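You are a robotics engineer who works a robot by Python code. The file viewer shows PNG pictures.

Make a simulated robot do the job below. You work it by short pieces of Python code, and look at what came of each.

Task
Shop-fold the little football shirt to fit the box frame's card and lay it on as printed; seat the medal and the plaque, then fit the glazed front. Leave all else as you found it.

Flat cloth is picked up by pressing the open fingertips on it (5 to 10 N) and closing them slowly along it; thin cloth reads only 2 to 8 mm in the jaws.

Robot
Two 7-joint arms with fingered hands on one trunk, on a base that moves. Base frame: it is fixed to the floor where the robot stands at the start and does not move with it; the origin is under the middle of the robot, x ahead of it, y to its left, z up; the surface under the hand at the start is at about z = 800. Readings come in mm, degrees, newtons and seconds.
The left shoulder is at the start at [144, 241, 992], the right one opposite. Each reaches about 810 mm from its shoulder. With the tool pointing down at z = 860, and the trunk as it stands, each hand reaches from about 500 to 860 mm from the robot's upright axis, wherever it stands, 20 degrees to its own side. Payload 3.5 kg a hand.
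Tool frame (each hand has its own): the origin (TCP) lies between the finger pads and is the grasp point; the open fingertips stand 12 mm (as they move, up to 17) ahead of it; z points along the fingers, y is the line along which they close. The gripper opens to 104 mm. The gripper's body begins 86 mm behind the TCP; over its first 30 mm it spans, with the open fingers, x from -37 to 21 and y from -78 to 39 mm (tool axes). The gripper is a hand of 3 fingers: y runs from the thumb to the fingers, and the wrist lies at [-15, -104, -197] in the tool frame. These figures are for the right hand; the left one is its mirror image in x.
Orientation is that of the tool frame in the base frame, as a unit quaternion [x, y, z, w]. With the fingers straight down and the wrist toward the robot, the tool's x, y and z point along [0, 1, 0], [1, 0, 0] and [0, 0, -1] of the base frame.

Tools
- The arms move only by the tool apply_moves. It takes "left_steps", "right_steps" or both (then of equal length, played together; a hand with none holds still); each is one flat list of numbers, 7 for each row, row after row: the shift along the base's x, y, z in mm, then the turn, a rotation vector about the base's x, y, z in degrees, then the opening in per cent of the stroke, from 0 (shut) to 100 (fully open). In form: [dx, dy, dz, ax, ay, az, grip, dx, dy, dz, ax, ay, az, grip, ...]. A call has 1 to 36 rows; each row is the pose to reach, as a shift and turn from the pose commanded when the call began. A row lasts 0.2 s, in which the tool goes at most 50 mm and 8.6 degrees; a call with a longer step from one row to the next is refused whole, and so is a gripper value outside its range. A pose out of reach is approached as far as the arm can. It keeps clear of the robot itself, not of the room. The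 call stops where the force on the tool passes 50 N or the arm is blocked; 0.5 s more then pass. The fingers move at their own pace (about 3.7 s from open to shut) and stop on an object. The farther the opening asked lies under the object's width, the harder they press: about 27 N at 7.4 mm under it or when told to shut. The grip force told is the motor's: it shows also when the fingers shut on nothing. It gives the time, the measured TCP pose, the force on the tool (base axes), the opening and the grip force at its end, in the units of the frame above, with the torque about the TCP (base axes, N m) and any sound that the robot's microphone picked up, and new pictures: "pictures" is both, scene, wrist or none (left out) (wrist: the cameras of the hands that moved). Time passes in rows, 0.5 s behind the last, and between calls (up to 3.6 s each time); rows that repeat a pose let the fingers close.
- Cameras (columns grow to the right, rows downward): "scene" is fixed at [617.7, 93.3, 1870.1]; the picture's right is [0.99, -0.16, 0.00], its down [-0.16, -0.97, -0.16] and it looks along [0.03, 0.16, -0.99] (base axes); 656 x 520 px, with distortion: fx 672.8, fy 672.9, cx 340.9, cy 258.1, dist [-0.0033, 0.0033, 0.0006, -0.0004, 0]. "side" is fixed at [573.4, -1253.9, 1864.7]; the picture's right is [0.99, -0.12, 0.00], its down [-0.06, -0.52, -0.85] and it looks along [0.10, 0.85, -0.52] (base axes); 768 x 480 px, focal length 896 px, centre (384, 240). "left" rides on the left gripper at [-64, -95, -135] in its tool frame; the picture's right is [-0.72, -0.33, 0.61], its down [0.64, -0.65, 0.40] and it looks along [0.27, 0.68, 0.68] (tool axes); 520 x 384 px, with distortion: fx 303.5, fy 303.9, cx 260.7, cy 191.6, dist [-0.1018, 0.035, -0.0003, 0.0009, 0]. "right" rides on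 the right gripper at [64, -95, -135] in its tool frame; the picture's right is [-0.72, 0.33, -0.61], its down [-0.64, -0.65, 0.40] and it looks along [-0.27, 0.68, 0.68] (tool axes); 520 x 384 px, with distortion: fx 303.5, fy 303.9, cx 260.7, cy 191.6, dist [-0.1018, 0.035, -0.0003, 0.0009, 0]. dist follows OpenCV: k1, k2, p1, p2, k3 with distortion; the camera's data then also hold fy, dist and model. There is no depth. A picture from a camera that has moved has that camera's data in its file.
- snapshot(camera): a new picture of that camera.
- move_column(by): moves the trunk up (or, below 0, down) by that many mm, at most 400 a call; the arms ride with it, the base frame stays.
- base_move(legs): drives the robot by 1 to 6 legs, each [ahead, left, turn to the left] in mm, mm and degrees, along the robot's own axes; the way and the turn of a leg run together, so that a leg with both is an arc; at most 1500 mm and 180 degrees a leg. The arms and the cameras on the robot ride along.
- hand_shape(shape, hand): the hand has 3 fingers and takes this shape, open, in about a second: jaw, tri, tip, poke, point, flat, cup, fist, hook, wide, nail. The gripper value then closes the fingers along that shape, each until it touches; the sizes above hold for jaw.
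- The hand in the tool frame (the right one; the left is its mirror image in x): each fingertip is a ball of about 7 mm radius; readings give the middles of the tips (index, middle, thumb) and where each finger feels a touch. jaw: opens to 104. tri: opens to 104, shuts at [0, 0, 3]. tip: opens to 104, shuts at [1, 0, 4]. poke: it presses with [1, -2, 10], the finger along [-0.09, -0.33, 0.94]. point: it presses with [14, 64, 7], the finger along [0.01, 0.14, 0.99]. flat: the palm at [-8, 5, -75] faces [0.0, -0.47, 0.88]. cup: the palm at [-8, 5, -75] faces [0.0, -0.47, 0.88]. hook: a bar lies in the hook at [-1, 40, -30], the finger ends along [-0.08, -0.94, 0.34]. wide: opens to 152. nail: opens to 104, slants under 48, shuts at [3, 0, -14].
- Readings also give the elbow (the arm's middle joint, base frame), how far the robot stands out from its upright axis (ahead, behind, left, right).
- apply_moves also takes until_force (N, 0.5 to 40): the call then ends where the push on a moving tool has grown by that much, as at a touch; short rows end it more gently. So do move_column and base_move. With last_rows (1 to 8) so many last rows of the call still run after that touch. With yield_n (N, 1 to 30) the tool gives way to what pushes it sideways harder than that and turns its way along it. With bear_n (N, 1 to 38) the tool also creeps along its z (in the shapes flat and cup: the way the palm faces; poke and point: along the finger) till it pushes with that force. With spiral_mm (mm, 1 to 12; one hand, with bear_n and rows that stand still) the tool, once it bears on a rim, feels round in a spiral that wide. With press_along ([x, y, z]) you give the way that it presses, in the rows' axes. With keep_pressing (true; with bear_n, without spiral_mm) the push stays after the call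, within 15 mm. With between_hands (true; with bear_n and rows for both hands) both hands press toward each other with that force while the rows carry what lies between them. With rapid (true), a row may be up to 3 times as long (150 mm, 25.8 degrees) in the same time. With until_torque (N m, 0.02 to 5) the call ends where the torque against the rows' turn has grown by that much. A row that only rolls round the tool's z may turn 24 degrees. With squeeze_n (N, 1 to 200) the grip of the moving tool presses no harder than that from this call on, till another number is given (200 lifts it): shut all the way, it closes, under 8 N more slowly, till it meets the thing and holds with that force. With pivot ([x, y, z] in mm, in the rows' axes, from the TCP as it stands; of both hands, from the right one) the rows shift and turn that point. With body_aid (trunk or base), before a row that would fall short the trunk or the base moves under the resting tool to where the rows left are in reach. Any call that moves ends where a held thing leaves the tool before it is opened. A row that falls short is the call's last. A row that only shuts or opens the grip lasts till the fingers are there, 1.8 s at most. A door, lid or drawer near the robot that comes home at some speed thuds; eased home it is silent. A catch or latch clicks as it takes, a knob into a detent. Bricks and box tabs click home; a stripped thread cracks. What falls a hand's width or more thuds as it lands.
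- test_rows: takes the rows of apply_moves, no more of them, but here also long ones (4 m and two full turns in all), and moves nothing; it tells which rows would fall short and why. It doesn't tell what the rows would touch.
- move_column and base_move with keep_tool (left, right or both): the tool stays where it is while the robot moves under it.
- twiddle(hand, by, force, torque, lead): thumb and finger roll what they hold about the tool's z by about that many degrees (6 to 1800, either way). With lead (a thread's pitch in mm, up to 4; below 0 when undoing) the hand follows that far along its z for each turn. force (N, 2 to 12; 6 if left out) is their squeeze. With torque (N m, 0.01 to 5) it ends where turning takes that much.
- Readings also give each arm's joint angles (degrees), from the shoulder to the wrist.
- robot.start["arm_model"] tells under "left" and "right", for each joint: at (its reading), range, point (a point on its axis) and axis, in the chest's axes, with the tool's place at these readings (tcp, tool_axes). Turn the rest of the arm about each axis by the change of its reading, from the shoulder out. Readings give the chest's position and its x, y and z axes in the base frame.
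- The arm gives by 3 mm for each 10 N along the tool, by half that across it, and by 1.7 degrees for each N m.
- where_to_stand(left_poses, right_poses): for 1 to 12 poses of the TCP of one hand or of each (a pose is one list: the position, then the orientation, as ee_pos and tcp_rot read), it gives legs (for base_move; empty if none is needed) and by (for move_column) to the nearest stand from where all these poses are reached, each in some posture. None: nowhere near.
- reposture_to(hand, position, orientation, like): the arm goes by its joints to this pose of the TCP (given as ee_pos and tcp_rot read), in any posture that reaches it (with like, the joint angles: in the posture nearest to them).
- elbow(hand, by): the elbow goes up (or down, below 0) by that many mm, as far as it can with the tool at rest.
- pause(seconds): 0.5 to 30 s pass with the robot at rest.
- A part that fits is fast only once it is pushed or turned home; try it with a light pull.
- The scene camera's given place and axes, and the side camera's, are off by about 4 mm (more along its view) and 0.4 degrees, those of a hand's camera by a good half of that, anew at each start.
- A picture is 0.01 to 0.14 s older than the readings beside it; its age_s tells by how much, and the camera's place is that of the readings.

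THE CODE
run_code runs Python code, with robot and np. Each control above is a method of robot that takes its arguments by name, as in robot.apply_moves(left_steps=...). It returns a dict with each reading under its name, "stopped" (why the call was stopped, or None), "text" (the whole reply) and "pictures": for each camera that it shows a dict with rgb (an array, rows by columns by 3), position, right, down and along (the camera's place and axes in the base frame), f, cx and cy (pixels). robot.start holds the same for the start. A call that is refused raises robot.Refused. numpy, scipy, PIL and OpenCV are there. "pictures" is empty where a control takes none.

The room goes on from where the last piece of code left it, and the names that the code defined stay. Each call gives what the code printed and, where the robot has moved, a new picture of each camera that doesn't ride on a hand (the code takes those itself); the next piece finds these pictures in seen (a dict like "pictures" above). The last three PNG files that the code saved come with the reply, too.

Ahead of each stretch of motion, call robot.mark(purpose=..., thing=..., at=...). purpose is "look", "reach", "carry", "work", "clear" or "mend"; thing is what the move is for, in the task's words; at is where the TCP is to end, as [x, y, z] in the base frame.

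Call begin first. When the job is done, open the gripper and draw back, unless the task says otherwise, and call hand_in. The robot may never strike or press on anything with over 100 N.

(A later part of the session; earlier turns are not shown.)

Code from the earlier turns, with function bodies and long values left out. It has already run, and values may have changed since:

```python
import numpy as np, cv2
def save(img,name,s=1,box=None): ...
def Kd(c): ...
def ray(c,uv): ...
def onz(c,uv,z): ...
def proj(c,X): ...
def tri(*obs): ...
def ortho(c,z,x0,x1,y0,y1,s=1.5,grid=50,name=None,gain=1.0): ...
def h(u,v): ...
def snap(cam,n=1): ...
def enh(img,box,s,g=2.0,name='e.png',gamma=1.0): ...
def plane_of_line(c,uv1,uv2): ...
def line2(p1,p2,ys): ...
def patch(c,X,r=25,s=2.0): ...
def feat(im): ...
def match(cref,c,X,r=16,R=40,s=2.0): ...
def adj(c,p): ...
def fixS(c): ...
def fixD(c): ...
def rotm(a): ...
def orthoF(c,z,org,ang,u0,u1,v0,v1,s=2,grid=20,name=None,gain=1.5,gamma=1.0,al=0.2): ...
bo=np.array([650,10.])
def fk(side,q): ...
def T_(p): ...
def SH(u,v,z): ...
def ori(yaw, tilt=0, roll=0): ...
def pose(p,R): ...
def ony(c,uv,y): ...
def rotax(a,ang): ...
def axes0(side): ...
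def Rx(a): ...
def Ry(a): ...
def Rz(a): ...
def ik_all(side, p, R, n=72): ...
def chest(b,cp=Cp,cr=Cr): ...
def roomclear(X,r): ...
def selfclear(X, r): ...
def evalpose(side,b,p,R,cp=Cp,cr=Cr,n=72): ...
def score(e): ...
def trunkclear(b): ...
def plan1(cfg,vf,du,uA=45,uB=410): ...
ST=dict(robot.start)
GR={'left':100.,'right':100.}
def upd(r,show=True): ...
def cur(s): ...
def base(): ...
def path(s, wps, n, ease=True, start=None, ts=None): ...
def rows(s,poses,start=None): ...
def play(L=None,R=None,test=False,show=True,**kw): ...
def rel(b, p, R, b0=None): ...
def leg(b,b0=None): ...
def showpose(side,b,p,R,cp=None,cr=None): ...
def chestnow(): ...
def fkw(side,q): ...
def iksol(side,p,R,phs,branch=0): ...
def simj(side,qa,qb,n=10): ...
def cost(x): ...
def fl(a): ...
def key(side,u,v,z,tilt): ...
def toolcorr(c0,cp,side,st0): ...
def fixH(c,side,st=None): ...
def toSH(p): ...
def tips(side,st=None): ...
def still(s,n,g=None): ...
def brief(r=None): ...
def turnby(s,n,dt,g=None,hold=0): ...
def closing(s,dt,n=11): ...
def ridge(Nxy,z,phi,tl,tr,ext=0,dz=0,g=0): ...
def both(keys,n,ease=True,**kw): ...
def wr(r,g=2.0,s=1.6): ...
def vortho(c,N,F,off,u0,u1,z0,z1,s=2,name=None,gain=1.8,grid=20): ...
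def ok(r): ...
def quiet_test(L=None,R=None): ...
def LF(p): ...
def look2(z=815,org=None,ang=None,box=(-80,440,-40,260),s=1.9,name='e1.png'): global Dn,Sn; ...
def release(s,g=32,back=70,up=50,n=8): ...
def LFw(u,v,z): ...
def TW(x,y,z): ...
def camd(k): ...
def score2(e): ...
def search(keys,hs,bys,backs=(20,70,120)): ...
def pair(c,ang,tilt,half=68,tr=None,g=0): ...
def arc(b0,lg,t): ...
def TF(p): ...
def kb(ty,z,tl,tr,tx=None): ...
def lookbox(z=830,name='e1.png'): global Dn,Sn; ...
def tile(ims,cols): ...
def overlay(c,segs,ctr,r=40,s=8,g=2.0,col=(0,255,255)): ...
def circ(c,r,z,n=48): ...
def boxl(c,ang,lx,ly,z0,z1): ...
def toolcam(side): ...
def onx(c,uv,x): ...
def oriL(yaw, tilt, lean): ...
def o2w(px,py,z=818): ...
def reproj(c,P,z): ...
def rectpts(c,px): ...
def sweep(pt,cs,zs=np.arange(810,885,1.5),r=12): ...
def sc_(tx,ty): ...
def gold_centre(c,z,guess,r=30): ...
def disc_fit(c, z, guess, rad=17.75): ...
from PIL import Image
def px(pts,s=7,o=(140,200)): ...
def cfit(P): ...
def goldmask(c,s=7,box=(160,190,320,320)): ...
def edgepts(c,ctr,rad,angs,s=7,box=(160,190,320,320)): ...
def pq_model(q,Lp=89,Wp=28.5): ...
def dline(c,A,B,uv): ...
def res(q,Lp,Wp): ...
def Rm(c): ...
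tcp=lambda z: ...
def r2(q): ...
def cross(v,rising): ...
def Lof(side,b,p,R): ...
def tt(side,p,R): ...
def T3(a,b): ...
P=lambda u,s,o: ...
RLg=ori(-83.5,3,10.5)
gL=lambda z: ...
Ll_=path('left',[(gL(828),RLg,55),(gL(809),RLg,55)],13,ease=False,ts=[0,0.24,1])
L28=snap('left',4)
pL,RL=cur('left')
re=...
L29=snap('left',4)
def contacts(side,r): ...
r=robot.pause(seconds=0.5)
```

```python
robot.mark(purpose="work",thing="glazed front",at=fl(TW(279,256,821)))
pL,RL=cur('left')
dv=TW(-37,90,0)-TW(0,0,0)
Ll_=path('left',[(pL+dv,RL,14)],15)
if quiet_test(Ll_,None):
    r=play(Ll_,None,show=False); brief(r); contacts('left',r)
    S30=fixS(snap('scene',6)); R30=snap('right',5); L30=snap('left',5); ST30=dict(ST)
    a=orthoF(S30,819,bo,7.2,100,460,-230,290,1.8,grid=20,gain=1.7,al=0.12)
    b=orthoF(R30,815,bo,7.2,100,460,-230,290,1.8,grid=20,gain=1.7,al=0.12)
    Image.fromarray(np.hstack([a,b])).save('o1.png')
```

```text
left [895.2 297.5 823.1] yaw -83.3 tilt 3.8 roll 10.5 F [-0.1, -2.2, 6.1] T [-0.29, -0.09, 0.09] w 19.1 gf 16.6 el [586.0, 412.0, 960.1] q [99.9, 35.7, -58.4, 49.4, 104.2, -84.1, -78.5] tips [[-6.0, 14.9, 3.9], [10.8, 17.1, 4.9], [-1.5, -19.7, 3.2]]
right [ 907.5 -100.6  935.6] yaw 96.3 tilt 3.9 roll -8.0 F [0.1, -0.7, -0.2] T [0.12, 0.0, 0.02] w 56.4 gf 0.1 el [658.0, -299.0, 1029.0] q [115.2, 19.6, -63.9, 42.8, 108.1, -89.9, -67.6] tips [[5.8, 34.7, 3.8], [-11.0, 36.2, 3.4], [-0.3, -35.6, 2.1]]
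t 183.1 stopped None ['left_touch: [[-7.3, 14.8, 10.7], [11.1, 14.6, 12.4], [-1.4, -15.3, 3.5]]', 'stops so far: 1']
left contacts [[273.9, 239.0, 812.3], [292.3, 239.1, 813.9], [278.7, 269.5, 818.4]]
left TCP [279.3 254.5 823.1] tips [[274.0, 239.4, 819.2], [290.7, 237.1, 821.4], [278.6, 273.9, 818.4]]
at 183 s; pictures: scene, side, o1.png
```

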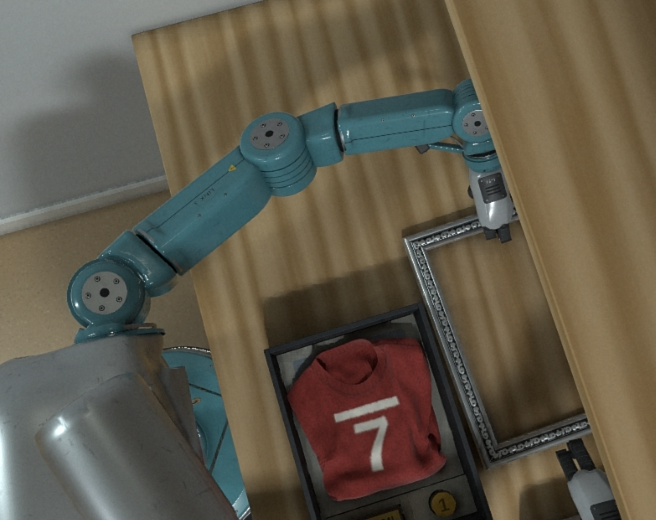

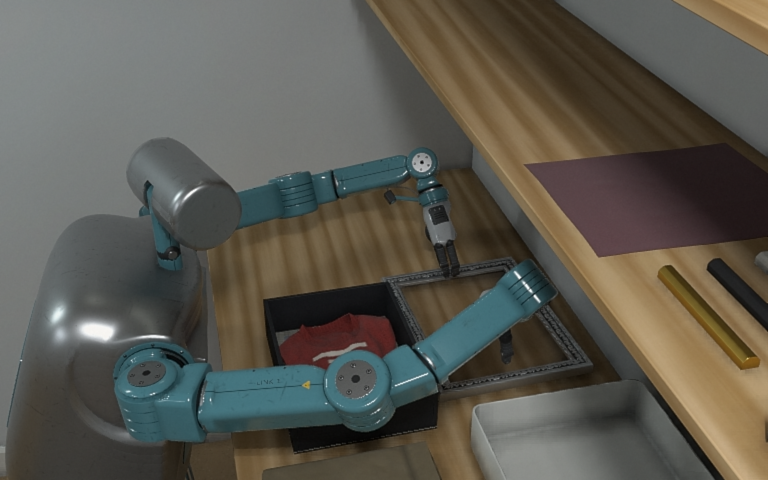

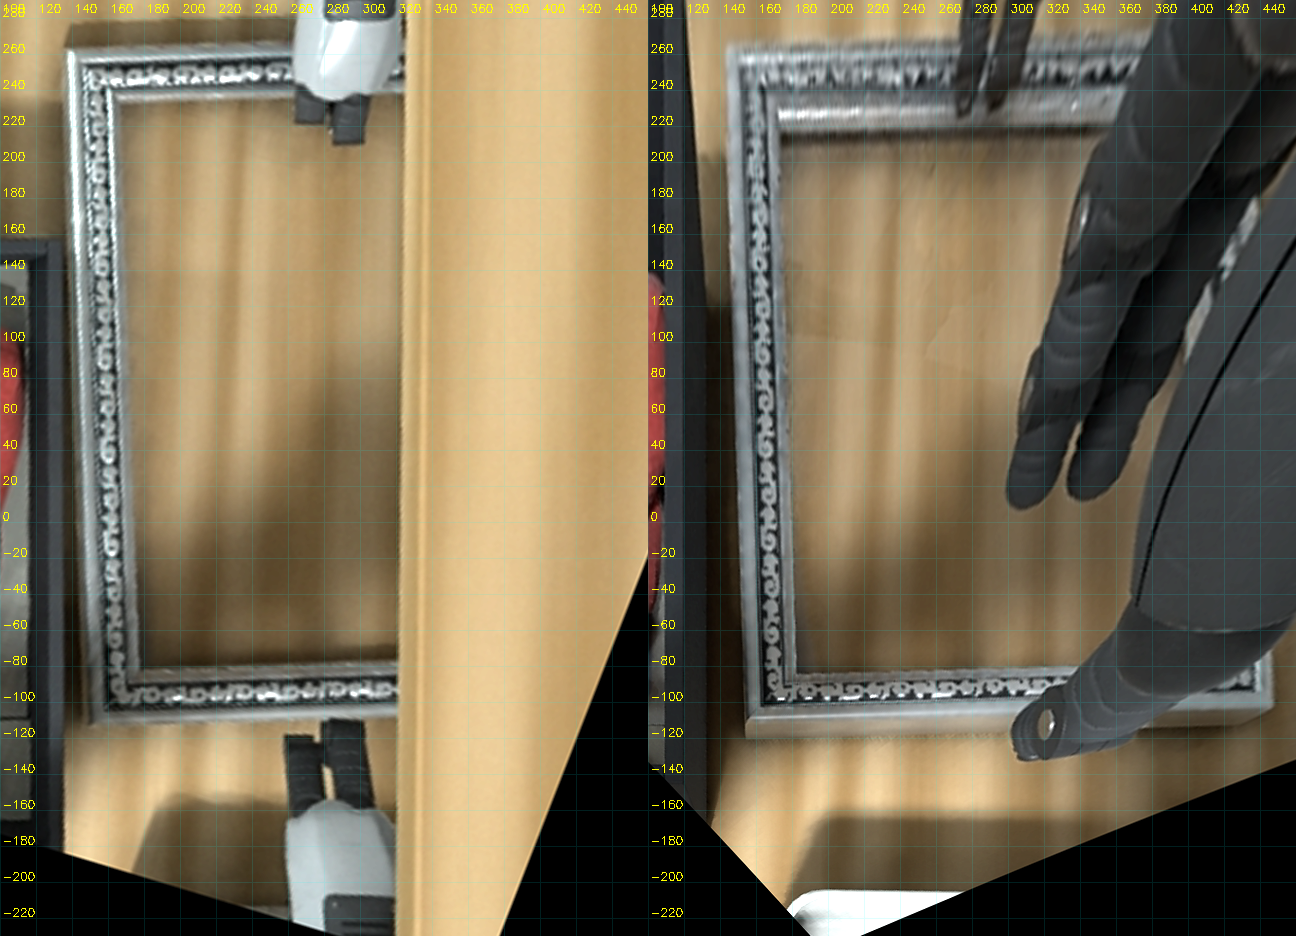

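```python
def edge_line(c,z,p0,p1,half=6,s=4,sign=1,n=14,ch=None):
    # strongest brightness step across the segment p0-p1 (T coords); returns points
    p0=np.array(p0,float); p1=np.array(p1,float); t=(p1-p0)/np.linalg.norm(p1-p0); nr=np.array([-t[1],t[0]]); out=[]
    from scipy.ndimage import map_coordinates,gaussian_filter1d
    img=c['rgb'].astype(float); g=img.mean(2) if ch is None else ch(img)
    ds=np.arange(-half,half+1e-6,1/s); Ln=np.linalg.norm(p1-p0)/n
    for f in (np.arange(n)+0.5)/n:
        prof=0
        for a in np.linspace(-Ln/2,Ln/2,7):
            Q=p0+f*(p1-p0)+a*t+ds[:,None]*nr; uv=proj(c,np.array([TW(q[0],q[1],z) for q in Q])); prof=prof+map_coordinates(g,[uv[:,1],uv[:,0]],order=3,mode='nearest')
        d=sign*gaussian_filter1d(prof,s*0.5,order=1); i=int(np.clip(d.argmax(),1,len(d)-2)); o=0.5*(d[i-1]-d[i+1])/(d[i-1]-2*d[i]+d[i+1]+1e-9)
        out.append(p0+f*(p1-p0)+(ds[i]+np.clip(o,-1,1)/s)*nr)
    return np.array(out)
def lfit(P,axis):
    u=P[:,1-axis]; v=P[:,axis]; k=np.polyfit(u,v,1)
    for _ in range(3):
        e=v-np.polyval(k,u); m=np.abs(e)<=max(0.25,2*np.median(np.abs(e))); k=np.polyfit(u[m],v[m],1)
    return k,round(float(np.std(e[m])),2)
sat=lambda im:(im[...,0]-im[...,2])/(im.sum(2)/3+5)
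for nm,c,z in [('scene',S30,812),('right',R30,800)]:
    k,e=lfit(edge_line(c,z,(165,-112),(290,-108),sign=-1,ch=sat if nm=='scene' else None),1); print(nm,'bottom outer',np.polyval(k,297).round(1),np.degrees(np.arctan(k[0])).round(2),e)
k,e=lfit(edge_line(S30,819,(165,230),(177,-70),sign=1,ch=sat),0); print('near inner',np.polyval(k,80).round(1),-np.degrees(np.arctan(k[0])).round(2),e)
RRs=ori(7.2+1.9-2.4,0,10); RLs=ori(-82.8+1.9,7,10.5)
gR=lambda z: TW(299,-124,z); gL2=lambda z: TW(281.5,246,z)
for z in [816,913]:
    showpose('right',base(),gR(z),RRs); showpose('left',base(),gL2(z+3),RLs)
a=orthoF(R30,800,bo,7.2,130,460,-140,-70,3.5,grid=10,gain=1.7,al=0.1)
b=orthoF(L30,800,bo,7.2,130,460,220,290,3.5,grid=10,gain=1.7,al=0.1)
Image.fromarray(np.vstack([b,a])).save('o1.png')
```

```text
scene bottom outer -111.3 1.18 0.29
right bottom outer -112.8 1.68 0.11
near inner 172.0 2.1 0.08
right [962. -76. 816.] L 511 W [ 864. -137. 1008.] | 0:(14,-46,61) 14:(22,-11,75) 29:(29,10,89) 45:(34,34,100) 59:(40,45,108) 74:(45,55,113) 90:(47,59,115) 105:(44,59,115) 119:(28,59,111) 135:(13,59,104) 344:(6,-50,46)
left [898. 289. 819.] L 549 W [ 857.  412. 1002.] | 0:(9,50,110) 14:(15,56,118) 29:(21,68,125) 45:(28,85,131) 59:(35,107,135) 74:(41,131,137) 90:(46,150,137) 105:(31,152,136) 119:(14,152,132) 210:(5,142,87) 224:(18,130,80) 239:(15,117,75) 254:(11,102,73) 270:(6,80,72) 285:(2,65,75) 299:(0,60,79) 315:(0,67,85) 330:(1,59,93) 344:(5,51,102)
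right [962. -76. 913.] L 523 W [ 864. -137. 1105.] | 0:(13,-4,60) 14:(18,8,73) 29:(21,38,85) 45:(26,65,96) 59:(32,88,104) 74:(39,104,109) 90:(45,120,111) 105:(41,134,111) 119:(30,146,108) 135:(15,155,102) 149:(1,155,93) 344:(5,1,46)
left [898. 289. 916.] L 559 W [ 857.  412. 1099.] | 0:(5,118,111) 14:(10,123,118) 29:(16,133,123) 45:(22,145,128) 59:(27,154,131) 74:(32,164,133) 90:(37,175,133) 105:(28,183,131) 119:(12,183,127) 210:(8,159,89) 224:(17,149,84) 239:(11,138,80) 254:(6,128,78) 270:(1,120,78) 344:(1,119,104)
at 183 s; pictures: o1.png
```

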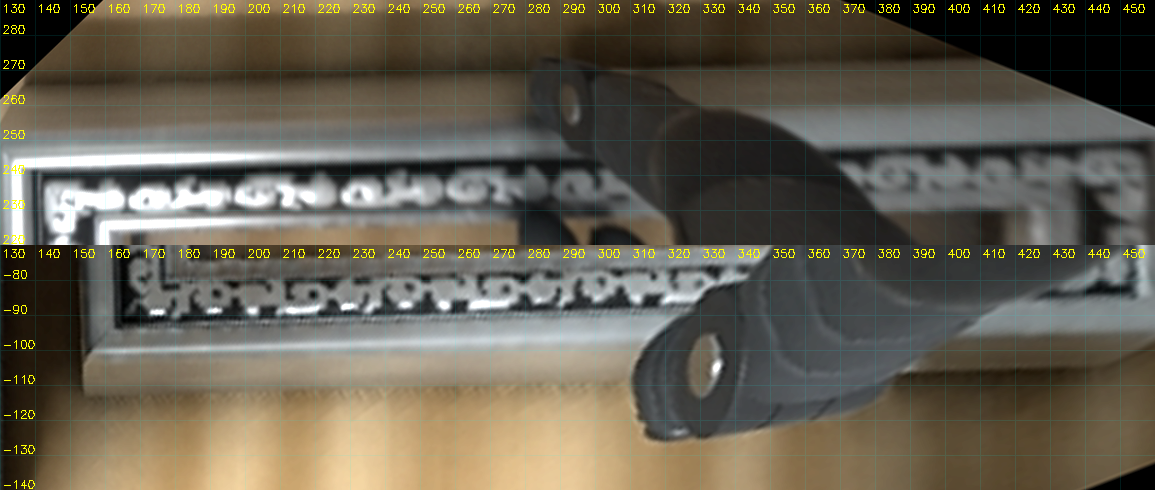

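```python
pL,RL=cur('left'); pR,RR=cur('right')
n=18
# left: relative to the commanded pose (it presses about 3.5 mm deeper than measured)
print('left pressing',ST['left_force'])
Ll_=path('left',[(pL+[0,0,4.5],RL,50),(pL+[0,0,4.5]+(gL2(0)-pL)*[0.5,0.5,0],ori(-82,5.5,10.5),50),(gL2(824.5),RLs,50),(gL2(824.5),RLs,50)],n,ts=[0,0.2,0.5,0.8,1])
Ll_=[(p,R,50) for p,R,g in Ll_]
Rr_=path('right',[(TW(275,-130,895),ori(48,2,2),72),(TW(297,-125,850),ori(11,0,9),80),(gR(828),RRs,80)],n,ts=[0,0.45,0.85,1])
print(quiet_test(Ll_,Rr_))
robot.mark(purpose="reach",thing="glazed front",at=fl(gR(816)))
if quiet_test(Ll_,Rr_):
    r=play(Ll_,Rr_,show=False); brief(r); contacts('left',r); contacts('right',r)
    R31=snap('right',5); L31=snap('left',5); ST31=dict(ST)
    Image.fromarray(np.clip(np.hstack([L31['rgb'],R31['rgb']])*1.7,0,255).astype(np.uint8)).resize((1560,576),Image.LANCZOS).save('h.png')
```

```text
left pressing [-0.1, -2.2, 6.1]
True
left [898.1 291.  820.4] yaw -80.8 tilt 6.0 roll 10.2 F [-0.9, -0.4, -0.4] T [0.0, -0.11, 0.06] w 52.1 gf 0.1 el [584.0, 414.0, 954.0] q [98.2, 36.2, -57.1, 51.2, 104.5, -81.7, -76.0] tips [[-5.8, 32.8, 4.3], [11.1, 33.2, 4.3], [0.4, -33.9, 3.4]]
right [962.7 -75.6 827.9] yaw 6.6 tilt 0.1 roll 10.1 F [-1.2, 0.0, 1.2] T [-0.03, -0.09, -0.04] w 80.5 gf 0.1 el [655.0, -321.0, 993.0] q [109.7, 24.3, -83.3, 68.7, 68.1, -62.3, 47.9] tips [[5.8, 47.6, 3.8], [-11.2, 47.7, 3.9], [-0.5, -48.9, 2.9]]
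t 187.6 stopped None ['stops so far: 1']
left TCP [281.4 247.7 820.4] tips [[277.6, 214.4, 818.6], [294.2, 214.9, 821.6], [281.2, 281.1, 813.6]]
right TCP [ 299.5 -124.1  827.9] tips [[347.2, -118.3, 825.2], [347.1, -135.0, 822.2], [250.6, -123.6, 824.9]]
at 188 s; pictures: scene, side, h.png
```

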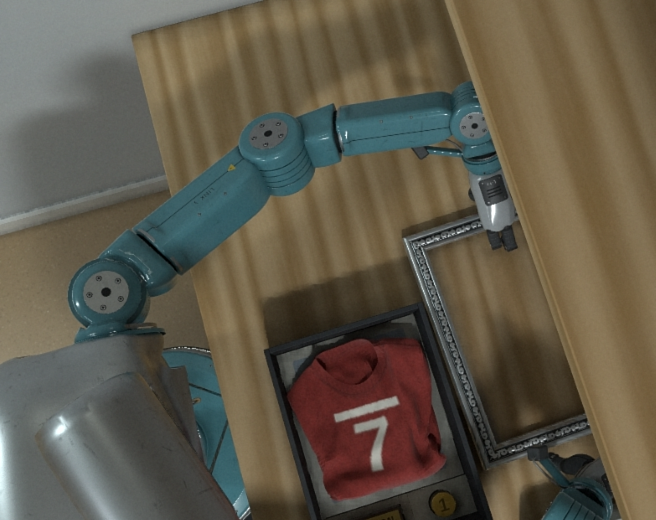

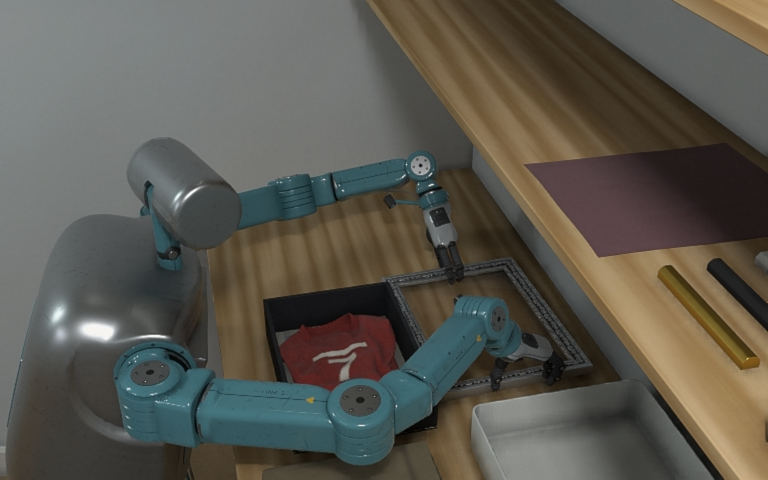

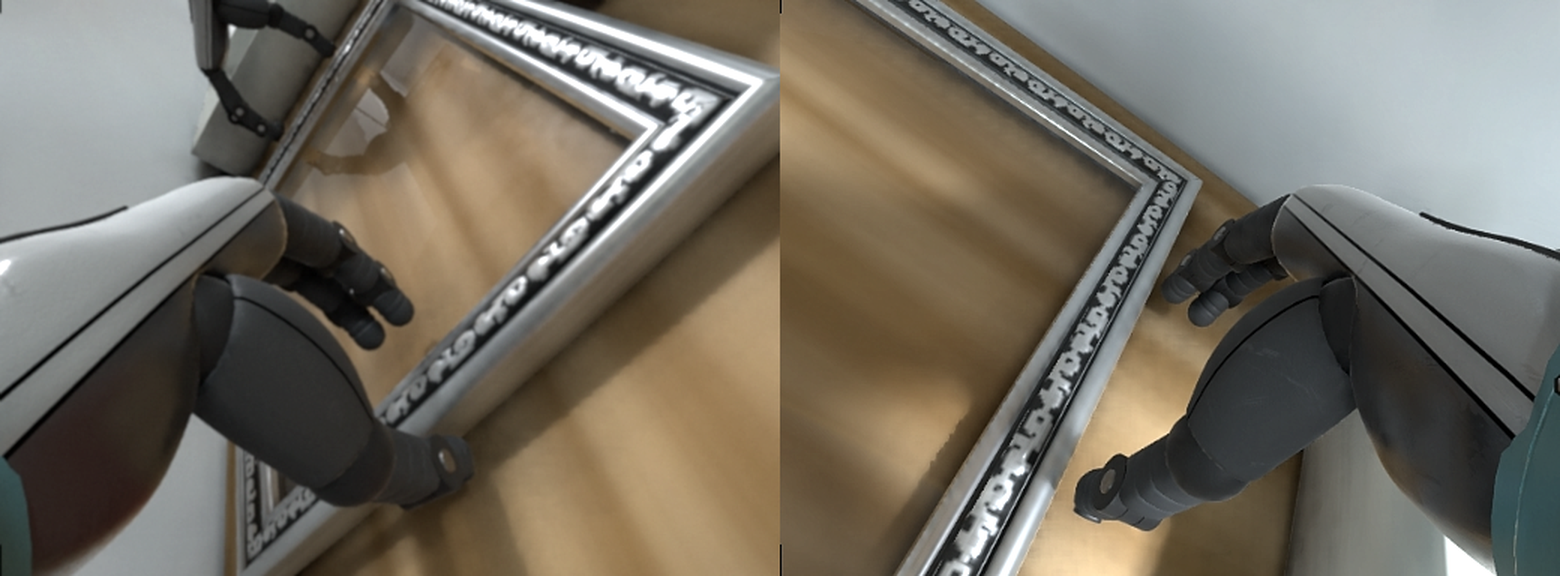

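```python
pL,RL=cur('left'); pR,RR=cur('right')
uy=TW(0,1,0)-TW(0,0,0)
Ll_=path('left',[(pL-3.5*uy+[0,0,-0.8],turnby(RL,0) if False else ori(-80.8,7,10.2),50)],4)
Rr_=path('right',[(np.r_[(pR+2*uy)[:2],815.5],RR,80)],4)
r=play(Ll_,Rr_,show=False); brief(r); contacts('left',r); contacts('right',r)
pL,RL=cur('left'); pR,RR=cur('right'); F0L=np.array(ST['left_force']); F0R=np.array(ST['right_force'])
robot.mark(purpose="carry",thing="glazed front",at=fl(TW(4,-213,890)))
r=robot.apply_moves(left_steps=[0,0,0,0,0,0,50.]*6,right_steps=[0,0,0,0,0,0,80.]*6,between_hands=True,bear_n=16,pivot=fl((pL-pR)/2))
upd(r,False); brief(r); contacts('left',r); contacts('right',r); print(r['text'].split('\n')[-3:])
R32=snap('right',5); L32=snap('left',5); ST32=dict(ST)
Image.fromarray(np.clip(np.hstack([L32['rgb'],R32['rgb']])*1.7,0,255).astype(np.uint8)).resize((1560,576),Image.LANCZOS).save('h.png')
```

```text
left [898.9 287.4 819.6] yaw -81.1 tilt 6.8 roll 10.5 F [-0.9, -0.4, -0.3] T [0.02, -0.12, 0.05] w 52.1 gf 0.0 el [583.0, 414.0, 951.0] q [97.6, 36.2, -56.6, 51.7, 104.8, -81.0, -76.0] tips [[-5.8, 32.8, 4.3], [11.1, 33.2, 4.3], [0.4, -33.9, 3.4]]
right [963.  -73.4 815.8] yaw 6.5 tilt 0.2 roll 10.0 F [-0.2, -0.7, 0.6] T [0.06, -0.01, 0.01] w 80.5 gf 0.1 el [656.0, -319.0, 986.0] q [108.5, 24.0, -83.6, 68.6, 67.0, -61.3, 48.6] tips [[5.8, 47.6, 3.8], [-11.2, 47.7, 3.9], [-0.5, -48.9, 2.9]]
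t 188.6 stopped None ['right_touch: [[12.6, 48.0, 4.8], -, -]', 'stops so far: 1']
left TCP [281.7 244.  819.6] tips [[277.8, 210.7, 818.2], [294.4, 211.2, 821.4], [281.7, 277.3, 812.3]]
right contacts [[348.2, -109.3, 813.4]]
right TCP [ 300.1 -122.   815.8] tips [[347.8, -116.2, 813.2], [347.7, -132.9, 810.2], [251.2, -121.4, 812.7]]
left [901.  277.3 820.8] yaw -80.5 tilt 6.4 roll 10.2 F [-4.2, 16.7, 4.5] T [0.29, -0.02, 0.07] w 60.4 gf 0.1 el [586.0, 410.0, 951.0] q [97.8, 35.2, -56.7, 52.2, 103.8, -80.4, -74.1] tips [[-5.8, 32.8, 4.3], [11.1, 33.2, 4.3], [0.6, -43.2, 3.5]]
right [961.7 -65.5 815.7] yaw 5.6 tilt 0.1 roll 9.5 F [3.0, -16.5, 1.0] T [-0.02, 0.01, -0.19] w 81.8 gf 0.0 el [658.0, -312.0, 987.0] q [108.6, 22.7, -83.7, 68.4, 65.5, -62.3, 50.6] tips [[3.7, 48.7, 4.1], [-11.2, 47.7, 3.9], [-2.8, -49.2, 3.6]]
t 190.4 stopped None ['left_mean force: [-2.57, 8.74, 1.96]', 'left_touch: [-, -, [1.2, -39.0, 2.3]]', 'right_mean force: [1.69, -9.66, 1.0]', 'right_touch: [[8.2, 49.0, 5.6], -, [2.9, -48.6, 3.9]]', 'stops so far: 1']
left contacts [[282.6, 272.3, 814.4]]
left TCP [282.5 233.7 820.8] tips [[278.9, 200.4, 819.2], [295.5, 201.0, 822.3], [282.1, 276.3, 812.7]]
right contacts [[349.0, -106.3, 811.6], [251.3, -109.1, 812.3]]
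right TCP [ 299.8 -114.   815.7] tips [[348.6, -111.0, 812.3], [347.2, -125.7, 810.1], [250.5, -114.8, 811.6]]
['chest position: [331.4, 0.6, 999.5]', 'chest axes: [[0.9362, 0.0517, -0.3475], [-0.055, 0.9985, 0.0001], [0.347, 0.019, 0.9377]]', 'stops so far: 1']
at 191 s; pictures: scene, side, h.png
```

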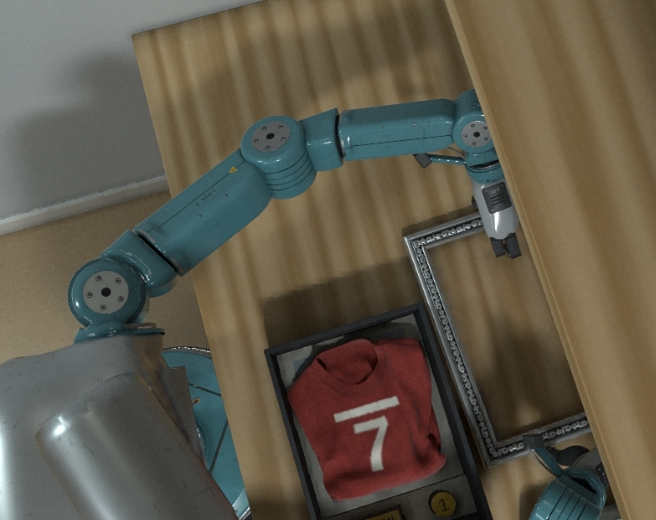

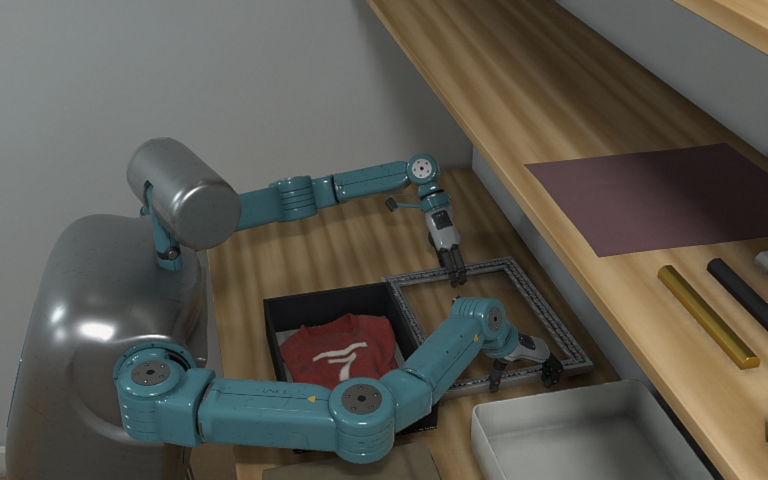

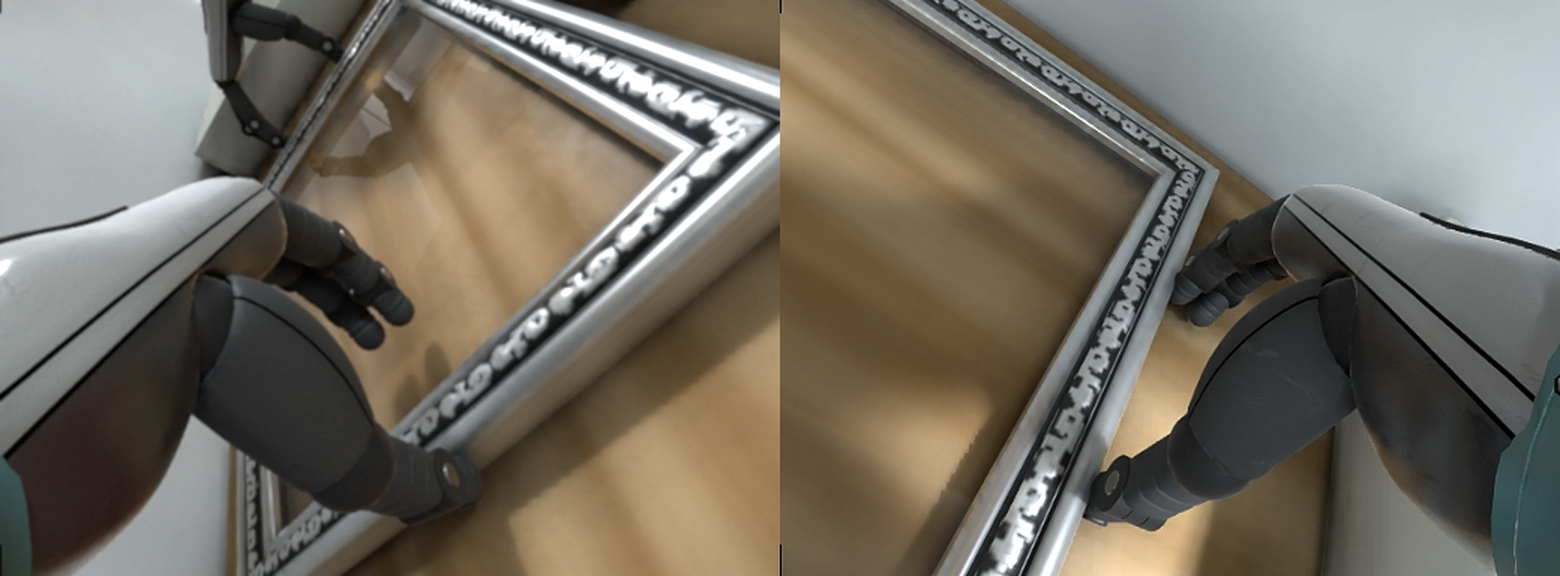

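```python
def carry(dlist,gl=50.,gr=80.,bear=17,**kw):
    # dlist: [(shift(3), rotvec(3))] of the front's middle
    pL,RL=cur('left'); pR,RR=cur('right')
    Ls=[];Rs_=[]
    for d,w in dlist: Ls+=fl(d)+fl(w)+[gl]; Rs_+=fl(d)+fl(w)+[gr]
    piv=kw.pop('pivot',(pL-pR)/2)
    if bear: kw.update(between_hands=True,bear_n=bear)
    r=robot.apply_moves(left_steps=Ls,right_steps=Rs_,pivot=fl(piv),**kw); upd(r,False); return r
r=carry([([0,0,z],[0,0,0]) for z in [1.5,5,9.5,13.5,16,16,16]])
brief(r); contacts('left',r); contacts('right',r)
R33=snap('right',5); L33=snap('left',5); ST33=dict(ST)
Image.fromarray(np.clip(np.hstack([L33['rgb'],R33['rgb']])*1.7,0,255).astype(np.uint8)).resize((1560,576),Image.LANCZOS).save('h.png')
```

```text
left [901.  282.1 831.8] yaw -80.5 tilt 6.7 roll 9.9 F [-4.2, 15.5, -3.3] T [0.07, -0.07, 0.06] w 46.9 gf 0.0 el [587.0, 409.9, 957.0] q [99.0, 35.2, -56.1, 51.2, 103.9, -82.1, -74.1] tips [[-5.8, 32.8, 4.3], [11.1, 33.2, 4.3], [-0.5, -31.4, 2.9]]
right [963.1 -69.9 829.1] yaw 5.4 tilt -0.1 roll 9.3 F [3.1, -16.4, -2.2] T [-0.02, -0.03, -0.33] w 79.9 gf 0.6 el [656.9, -314.0, 993.0] q [109.7, 22.9, -82.7, 68.1, 66.4, -64.0, 49.7] tips [[0.5, 49.2, 4.2], [-11.6, 48.0, 3.9], [-7.6, -44.8, 3.4]]
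t 192.6 stopped None ['left_mean force: [-4.37, 16.05, -3.29]', 'left_touch: [-, -, [0.0, -25.4, 3.6]]', 'right_mean force: [3.2, -17.12, -2.17]', 'right_touch: [[5.0, 49.4, 2.7], -, [-1.6, -45.9, 2.0]]', 'stops so far: 1']
left contacts [[282.8, 263.3, 825.3]]
left TCP [283.1 238.5 831.8] tips [[279.5, 205.1, 830.4], [296.1, 205.7, 833.4], [281.9, 269.3, 825.2]]
right contacts [[350.2, -114.7, 827.1], [254.7, -118.3, 827.0]]
right TCP [ 300.6 -118.5  829.1] tips [[349.8, -118.9, 824.9], [348.2, -130.8, 823.3], [255.6, -124.0, 824.6]]
at 193 s; pictures: scene, side, h.png
```

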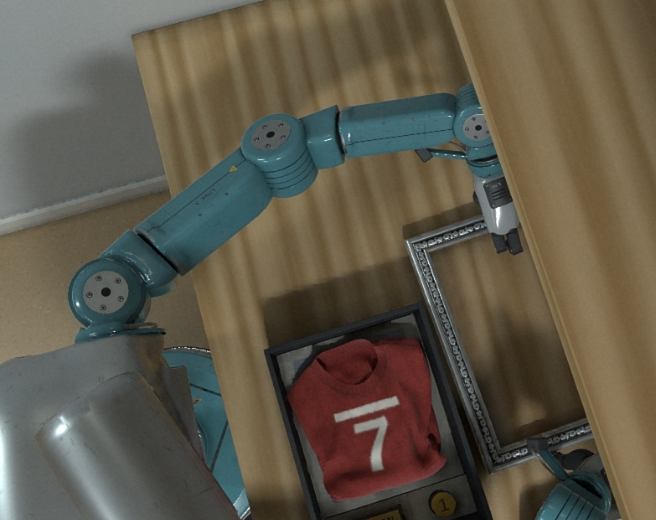

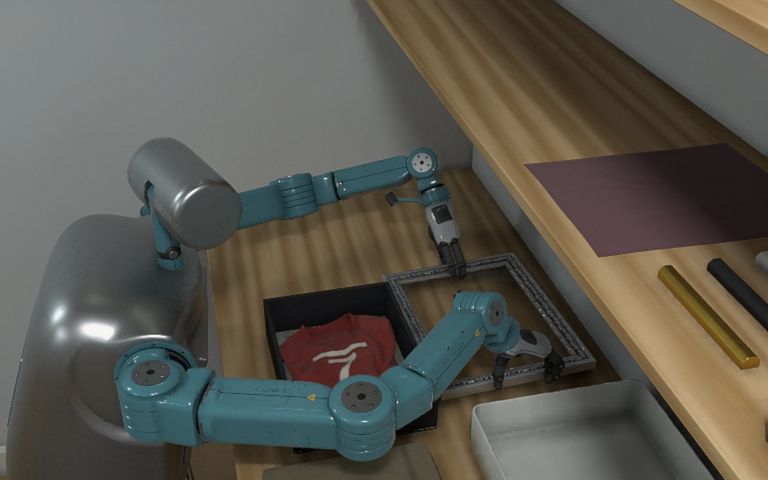

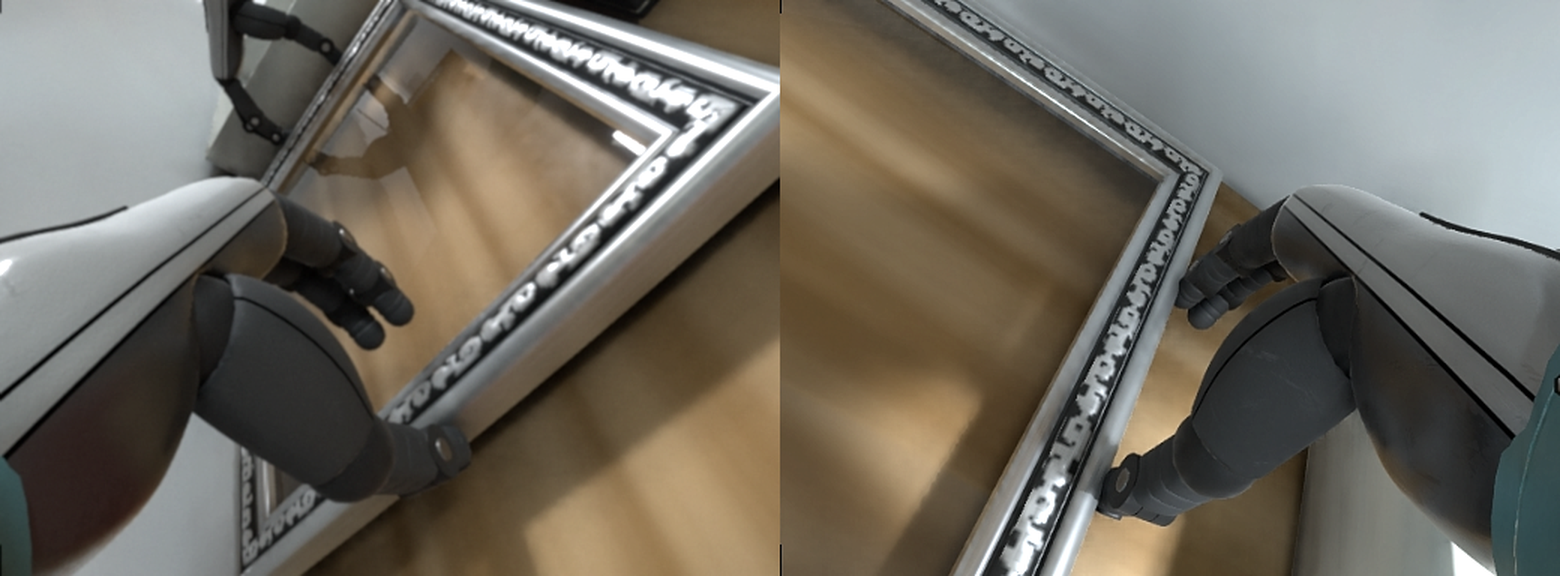

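```python
r=robot.pause(seconds=1.0); upd(r,False); brief(r); contacts('left',r); contacts('right',r)
R34=snap('right',5); L34=snap('left',5)
i1=np.clip(R34['rgb']*2.2,0,255).astype(np.uint8); i2=np.clip(L34['rgb']*2.0,0,255).astype(np.uint8)
Image.fromarray(np.hstack([np.array(Image.fromarray(i1).crop((180,150,340,380)).resize((640,920),Image.BICUBIC)),np.array(Image.fromarray(i2).crop((210,150,370,380)).resize((640,920),Image.BICUBIC))])).save('e3.png')
D34=snap('side',5); enh(D34['rgb'],(430,300,610,420),7,1.7,'e1.png')
```

```text
left [900.2 280.2 832.4] yaw -80.6 tilt 6.8 roll 10.0 F [-3.3, 13.5, -3.6] T [-0.01, -0.01, 0.03] w 50.8 gf 0.1 el [586.0, 411.0, 956.0] q [98.9, 35.4, -56.0, 51.9, 103.9, -81.9, -73.6] tips [[-5.8, 32.8, 4.3], [11.1, 33.2, 4.3], [1.5, -33.4, 2.6]]
right [962.8 -68.6 829.1] yaw 5.4 tilt -0.1 roll 9.3 F [2.6, -14.3, -2.5] T [0.0, -0.05, -0.28] w 81.8 gf 2.4 el [657.0, -313.0, 993.0] q [109.7, 22.8, -82.7, 68.2, 66.4, -63.9, 49.7] tips [[0.5, 49.2, 4.2], [-10.9, 47.7, 4.5], [-5.4, -45.7, 2.8]]
t 193.6 stopped None ['left_mean force: [-3.85, 14.47, -3.51]', 'left_touch: [-, -, [1.1, -28.8, 3.8]]', 'right_mean force: [2.79, -15.26, -2.34]', 'right_touch: [[5.2, 48.3, 2.9], -, [-0.5, -45.0, 2.1]]', 'stops so far: 1']
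left contacts [[282.7, 264.9, 825.4]]
left TCP [282.1 236.7 832.4] tips [[278.4, 203.4, 831.1], [295.1, 204.0, 834.1], [282.7, 269.7, 826.1]]
right contacts [[348.9, -113.1, 827.0], [255.5, -115.9, 827.0]]
right TCP [ 300.5 -117.2  829.1] tips [[349.7, -117.6, 824.9], [347.8, -128.7, 822.8], [254.6, -120.6, 825.6]]
at 194 s; pictures: scene, side, e3.png, e1.png
```

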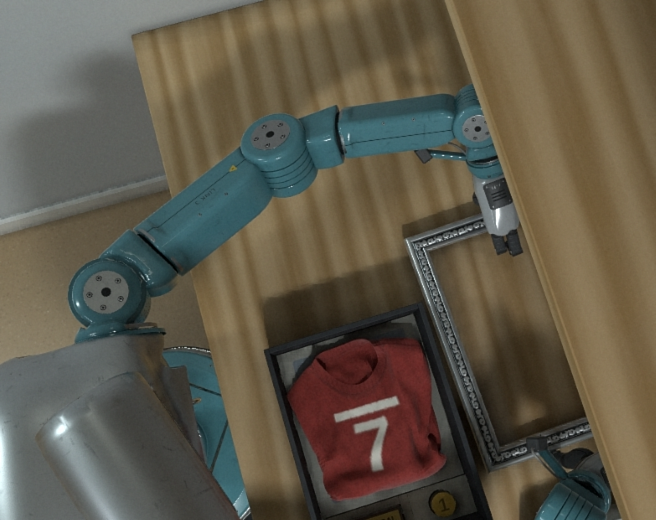

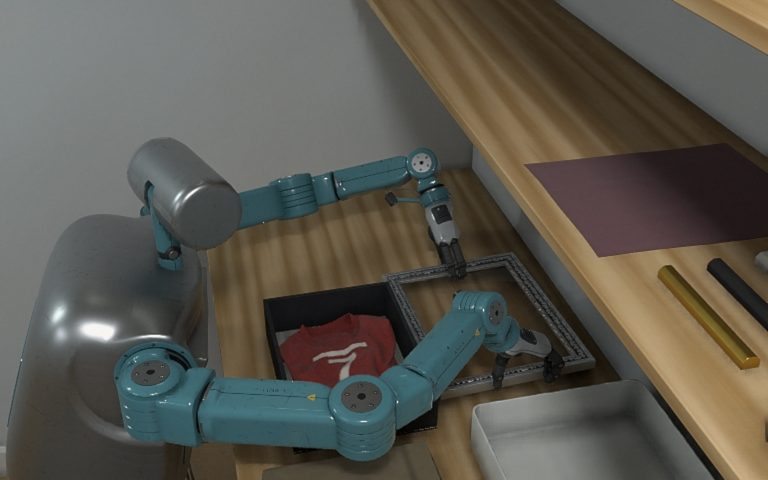

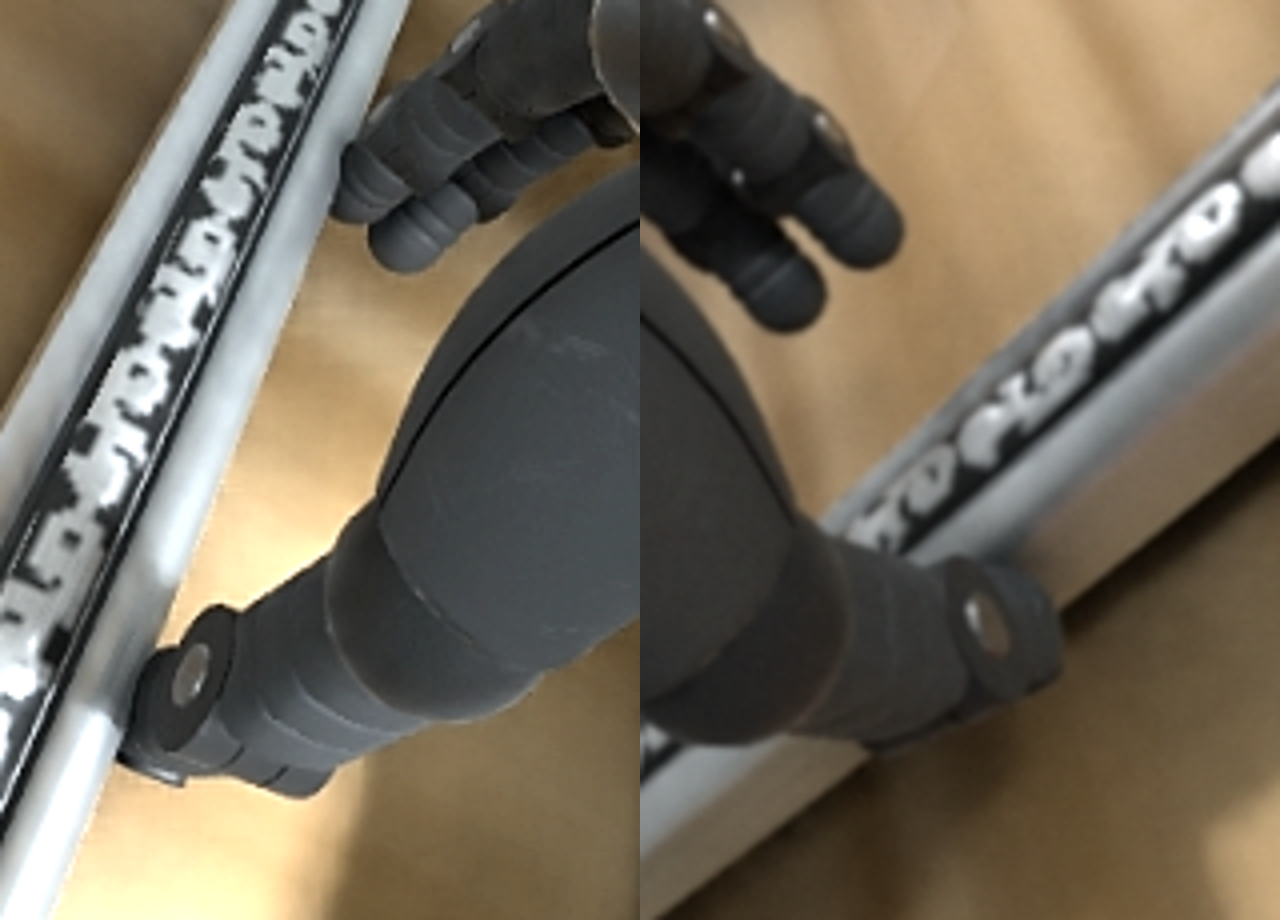

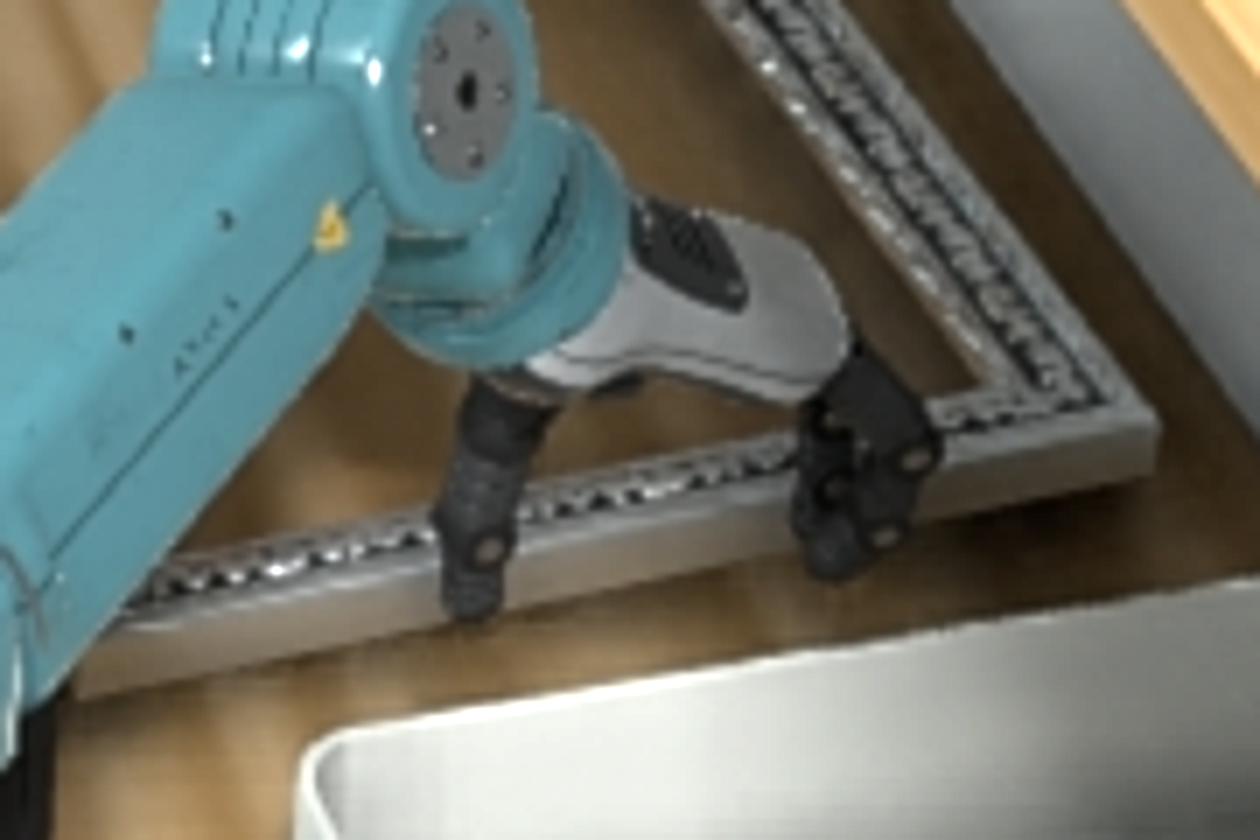

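```python
ux=TW(1,0,0)-TW(0,0,0)
n=15; t=np.arange(1,n+1)/n
sm=lambda x: (lambda u:u*u*(3-2*u))(np.clip(x,0,1))
dz=90*sm(t/0.75); dx=-40*sm((t-0.6)/0.4)
print(np.c_[dz,dx].round(1).T)
pL,RL=cur('left'); pR,RR=cur('right')
if quiet_test([(pL+ux*a+[0,0,b],RL,50) for a,b in zip(dx,dz)],[(pR+ux*a+[0,0,b],RR,80) for a,b in zip(dx,dz)]):
    r=carry([(ux*a+[0,0,b],[0,0,0]) for a,b in zip(dx,dz)])
    brief(r); contacts('left',r); contacts('right',r)
    R35=snap('right',5); L35=snap('left',5); ST35=dict(ST)
    Image.fromarray(np.clip(np.hstack([L35['rgb'],R35['rgb']])*1.7,0,255).astype(np.uint8)).resize((1560,576),Image.LANCZOS).save('h.png')
```

```text
[[  2.    7.5  15.8  26.   37.5  49.5  61.2  71.8  80.6  86.9  89.9  90.
   90.   90.   90. ]
 [ -0.   -0.   -0.   -0.   -0.   -0.   -0.   -0.   -0.   -3.  -10.4 -20.
  -29.6 -37.  -40. ]]
left [861.4 274.6 922.2] yaw -80.5 tilt 6.6 roll 9.9 F [-3.9, 17.2, -3.5] T [0.04, -0.01, 0.03] w 51.2 gf 0.0 el [572.0, 433.0, 984.0] q [104.2, 40.4, -51.9, 65.1, 104.3, -88.5, -60.1] tips [[-5.8, 32.8, 4.3], [11.1, 33.2, 4.3], [0.1, -36.0, 3.1]]
right [923.2 -72.4 919.5] yaw 5.2 tilt -0.1 roll 9.4 F [4.0, -17.1, -2.7] T [-0.08, 0.03, -0.32] w 80.2 gf 0.8 el [649.0, -333.0, 1031.0] q [117.0, 26.5, -77.2, 77.9, 69.6, -76.2, 52.9] tips [[0.5, 49.2, 4.2], [-11.4, 48.0, 4.2], [-7.8, -44.3, 2.9]]
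t 197.0 stopped None ['left_touch: [-, -, [-0.2, -31.4, 4.4]]', 'right_touch: [[4.6, 49.1, 2.5], -, [-1.4, -45.9, 2.5]]', 'stops so far: 1']
left contacts [[242.2, 266.7, 914.3]]
left TCP [242.9 236.  922.2] tips [[239.2, 202.7, 920.8], [255.9, 203.3, 923.7], [242.1, 271.4, 915.0]]
right contacts [[310.0, -112.8, 917.7], [214.8, -115.4, 916.9]]
right TCP [ 260.7 -116.   919.5] tips [[309.9, -116.5, 915.4], [308.3, -128.2, 913.4], [216.2, -121.7, 915.4]]
at 197 s; pictures: scene, side, h.png
```

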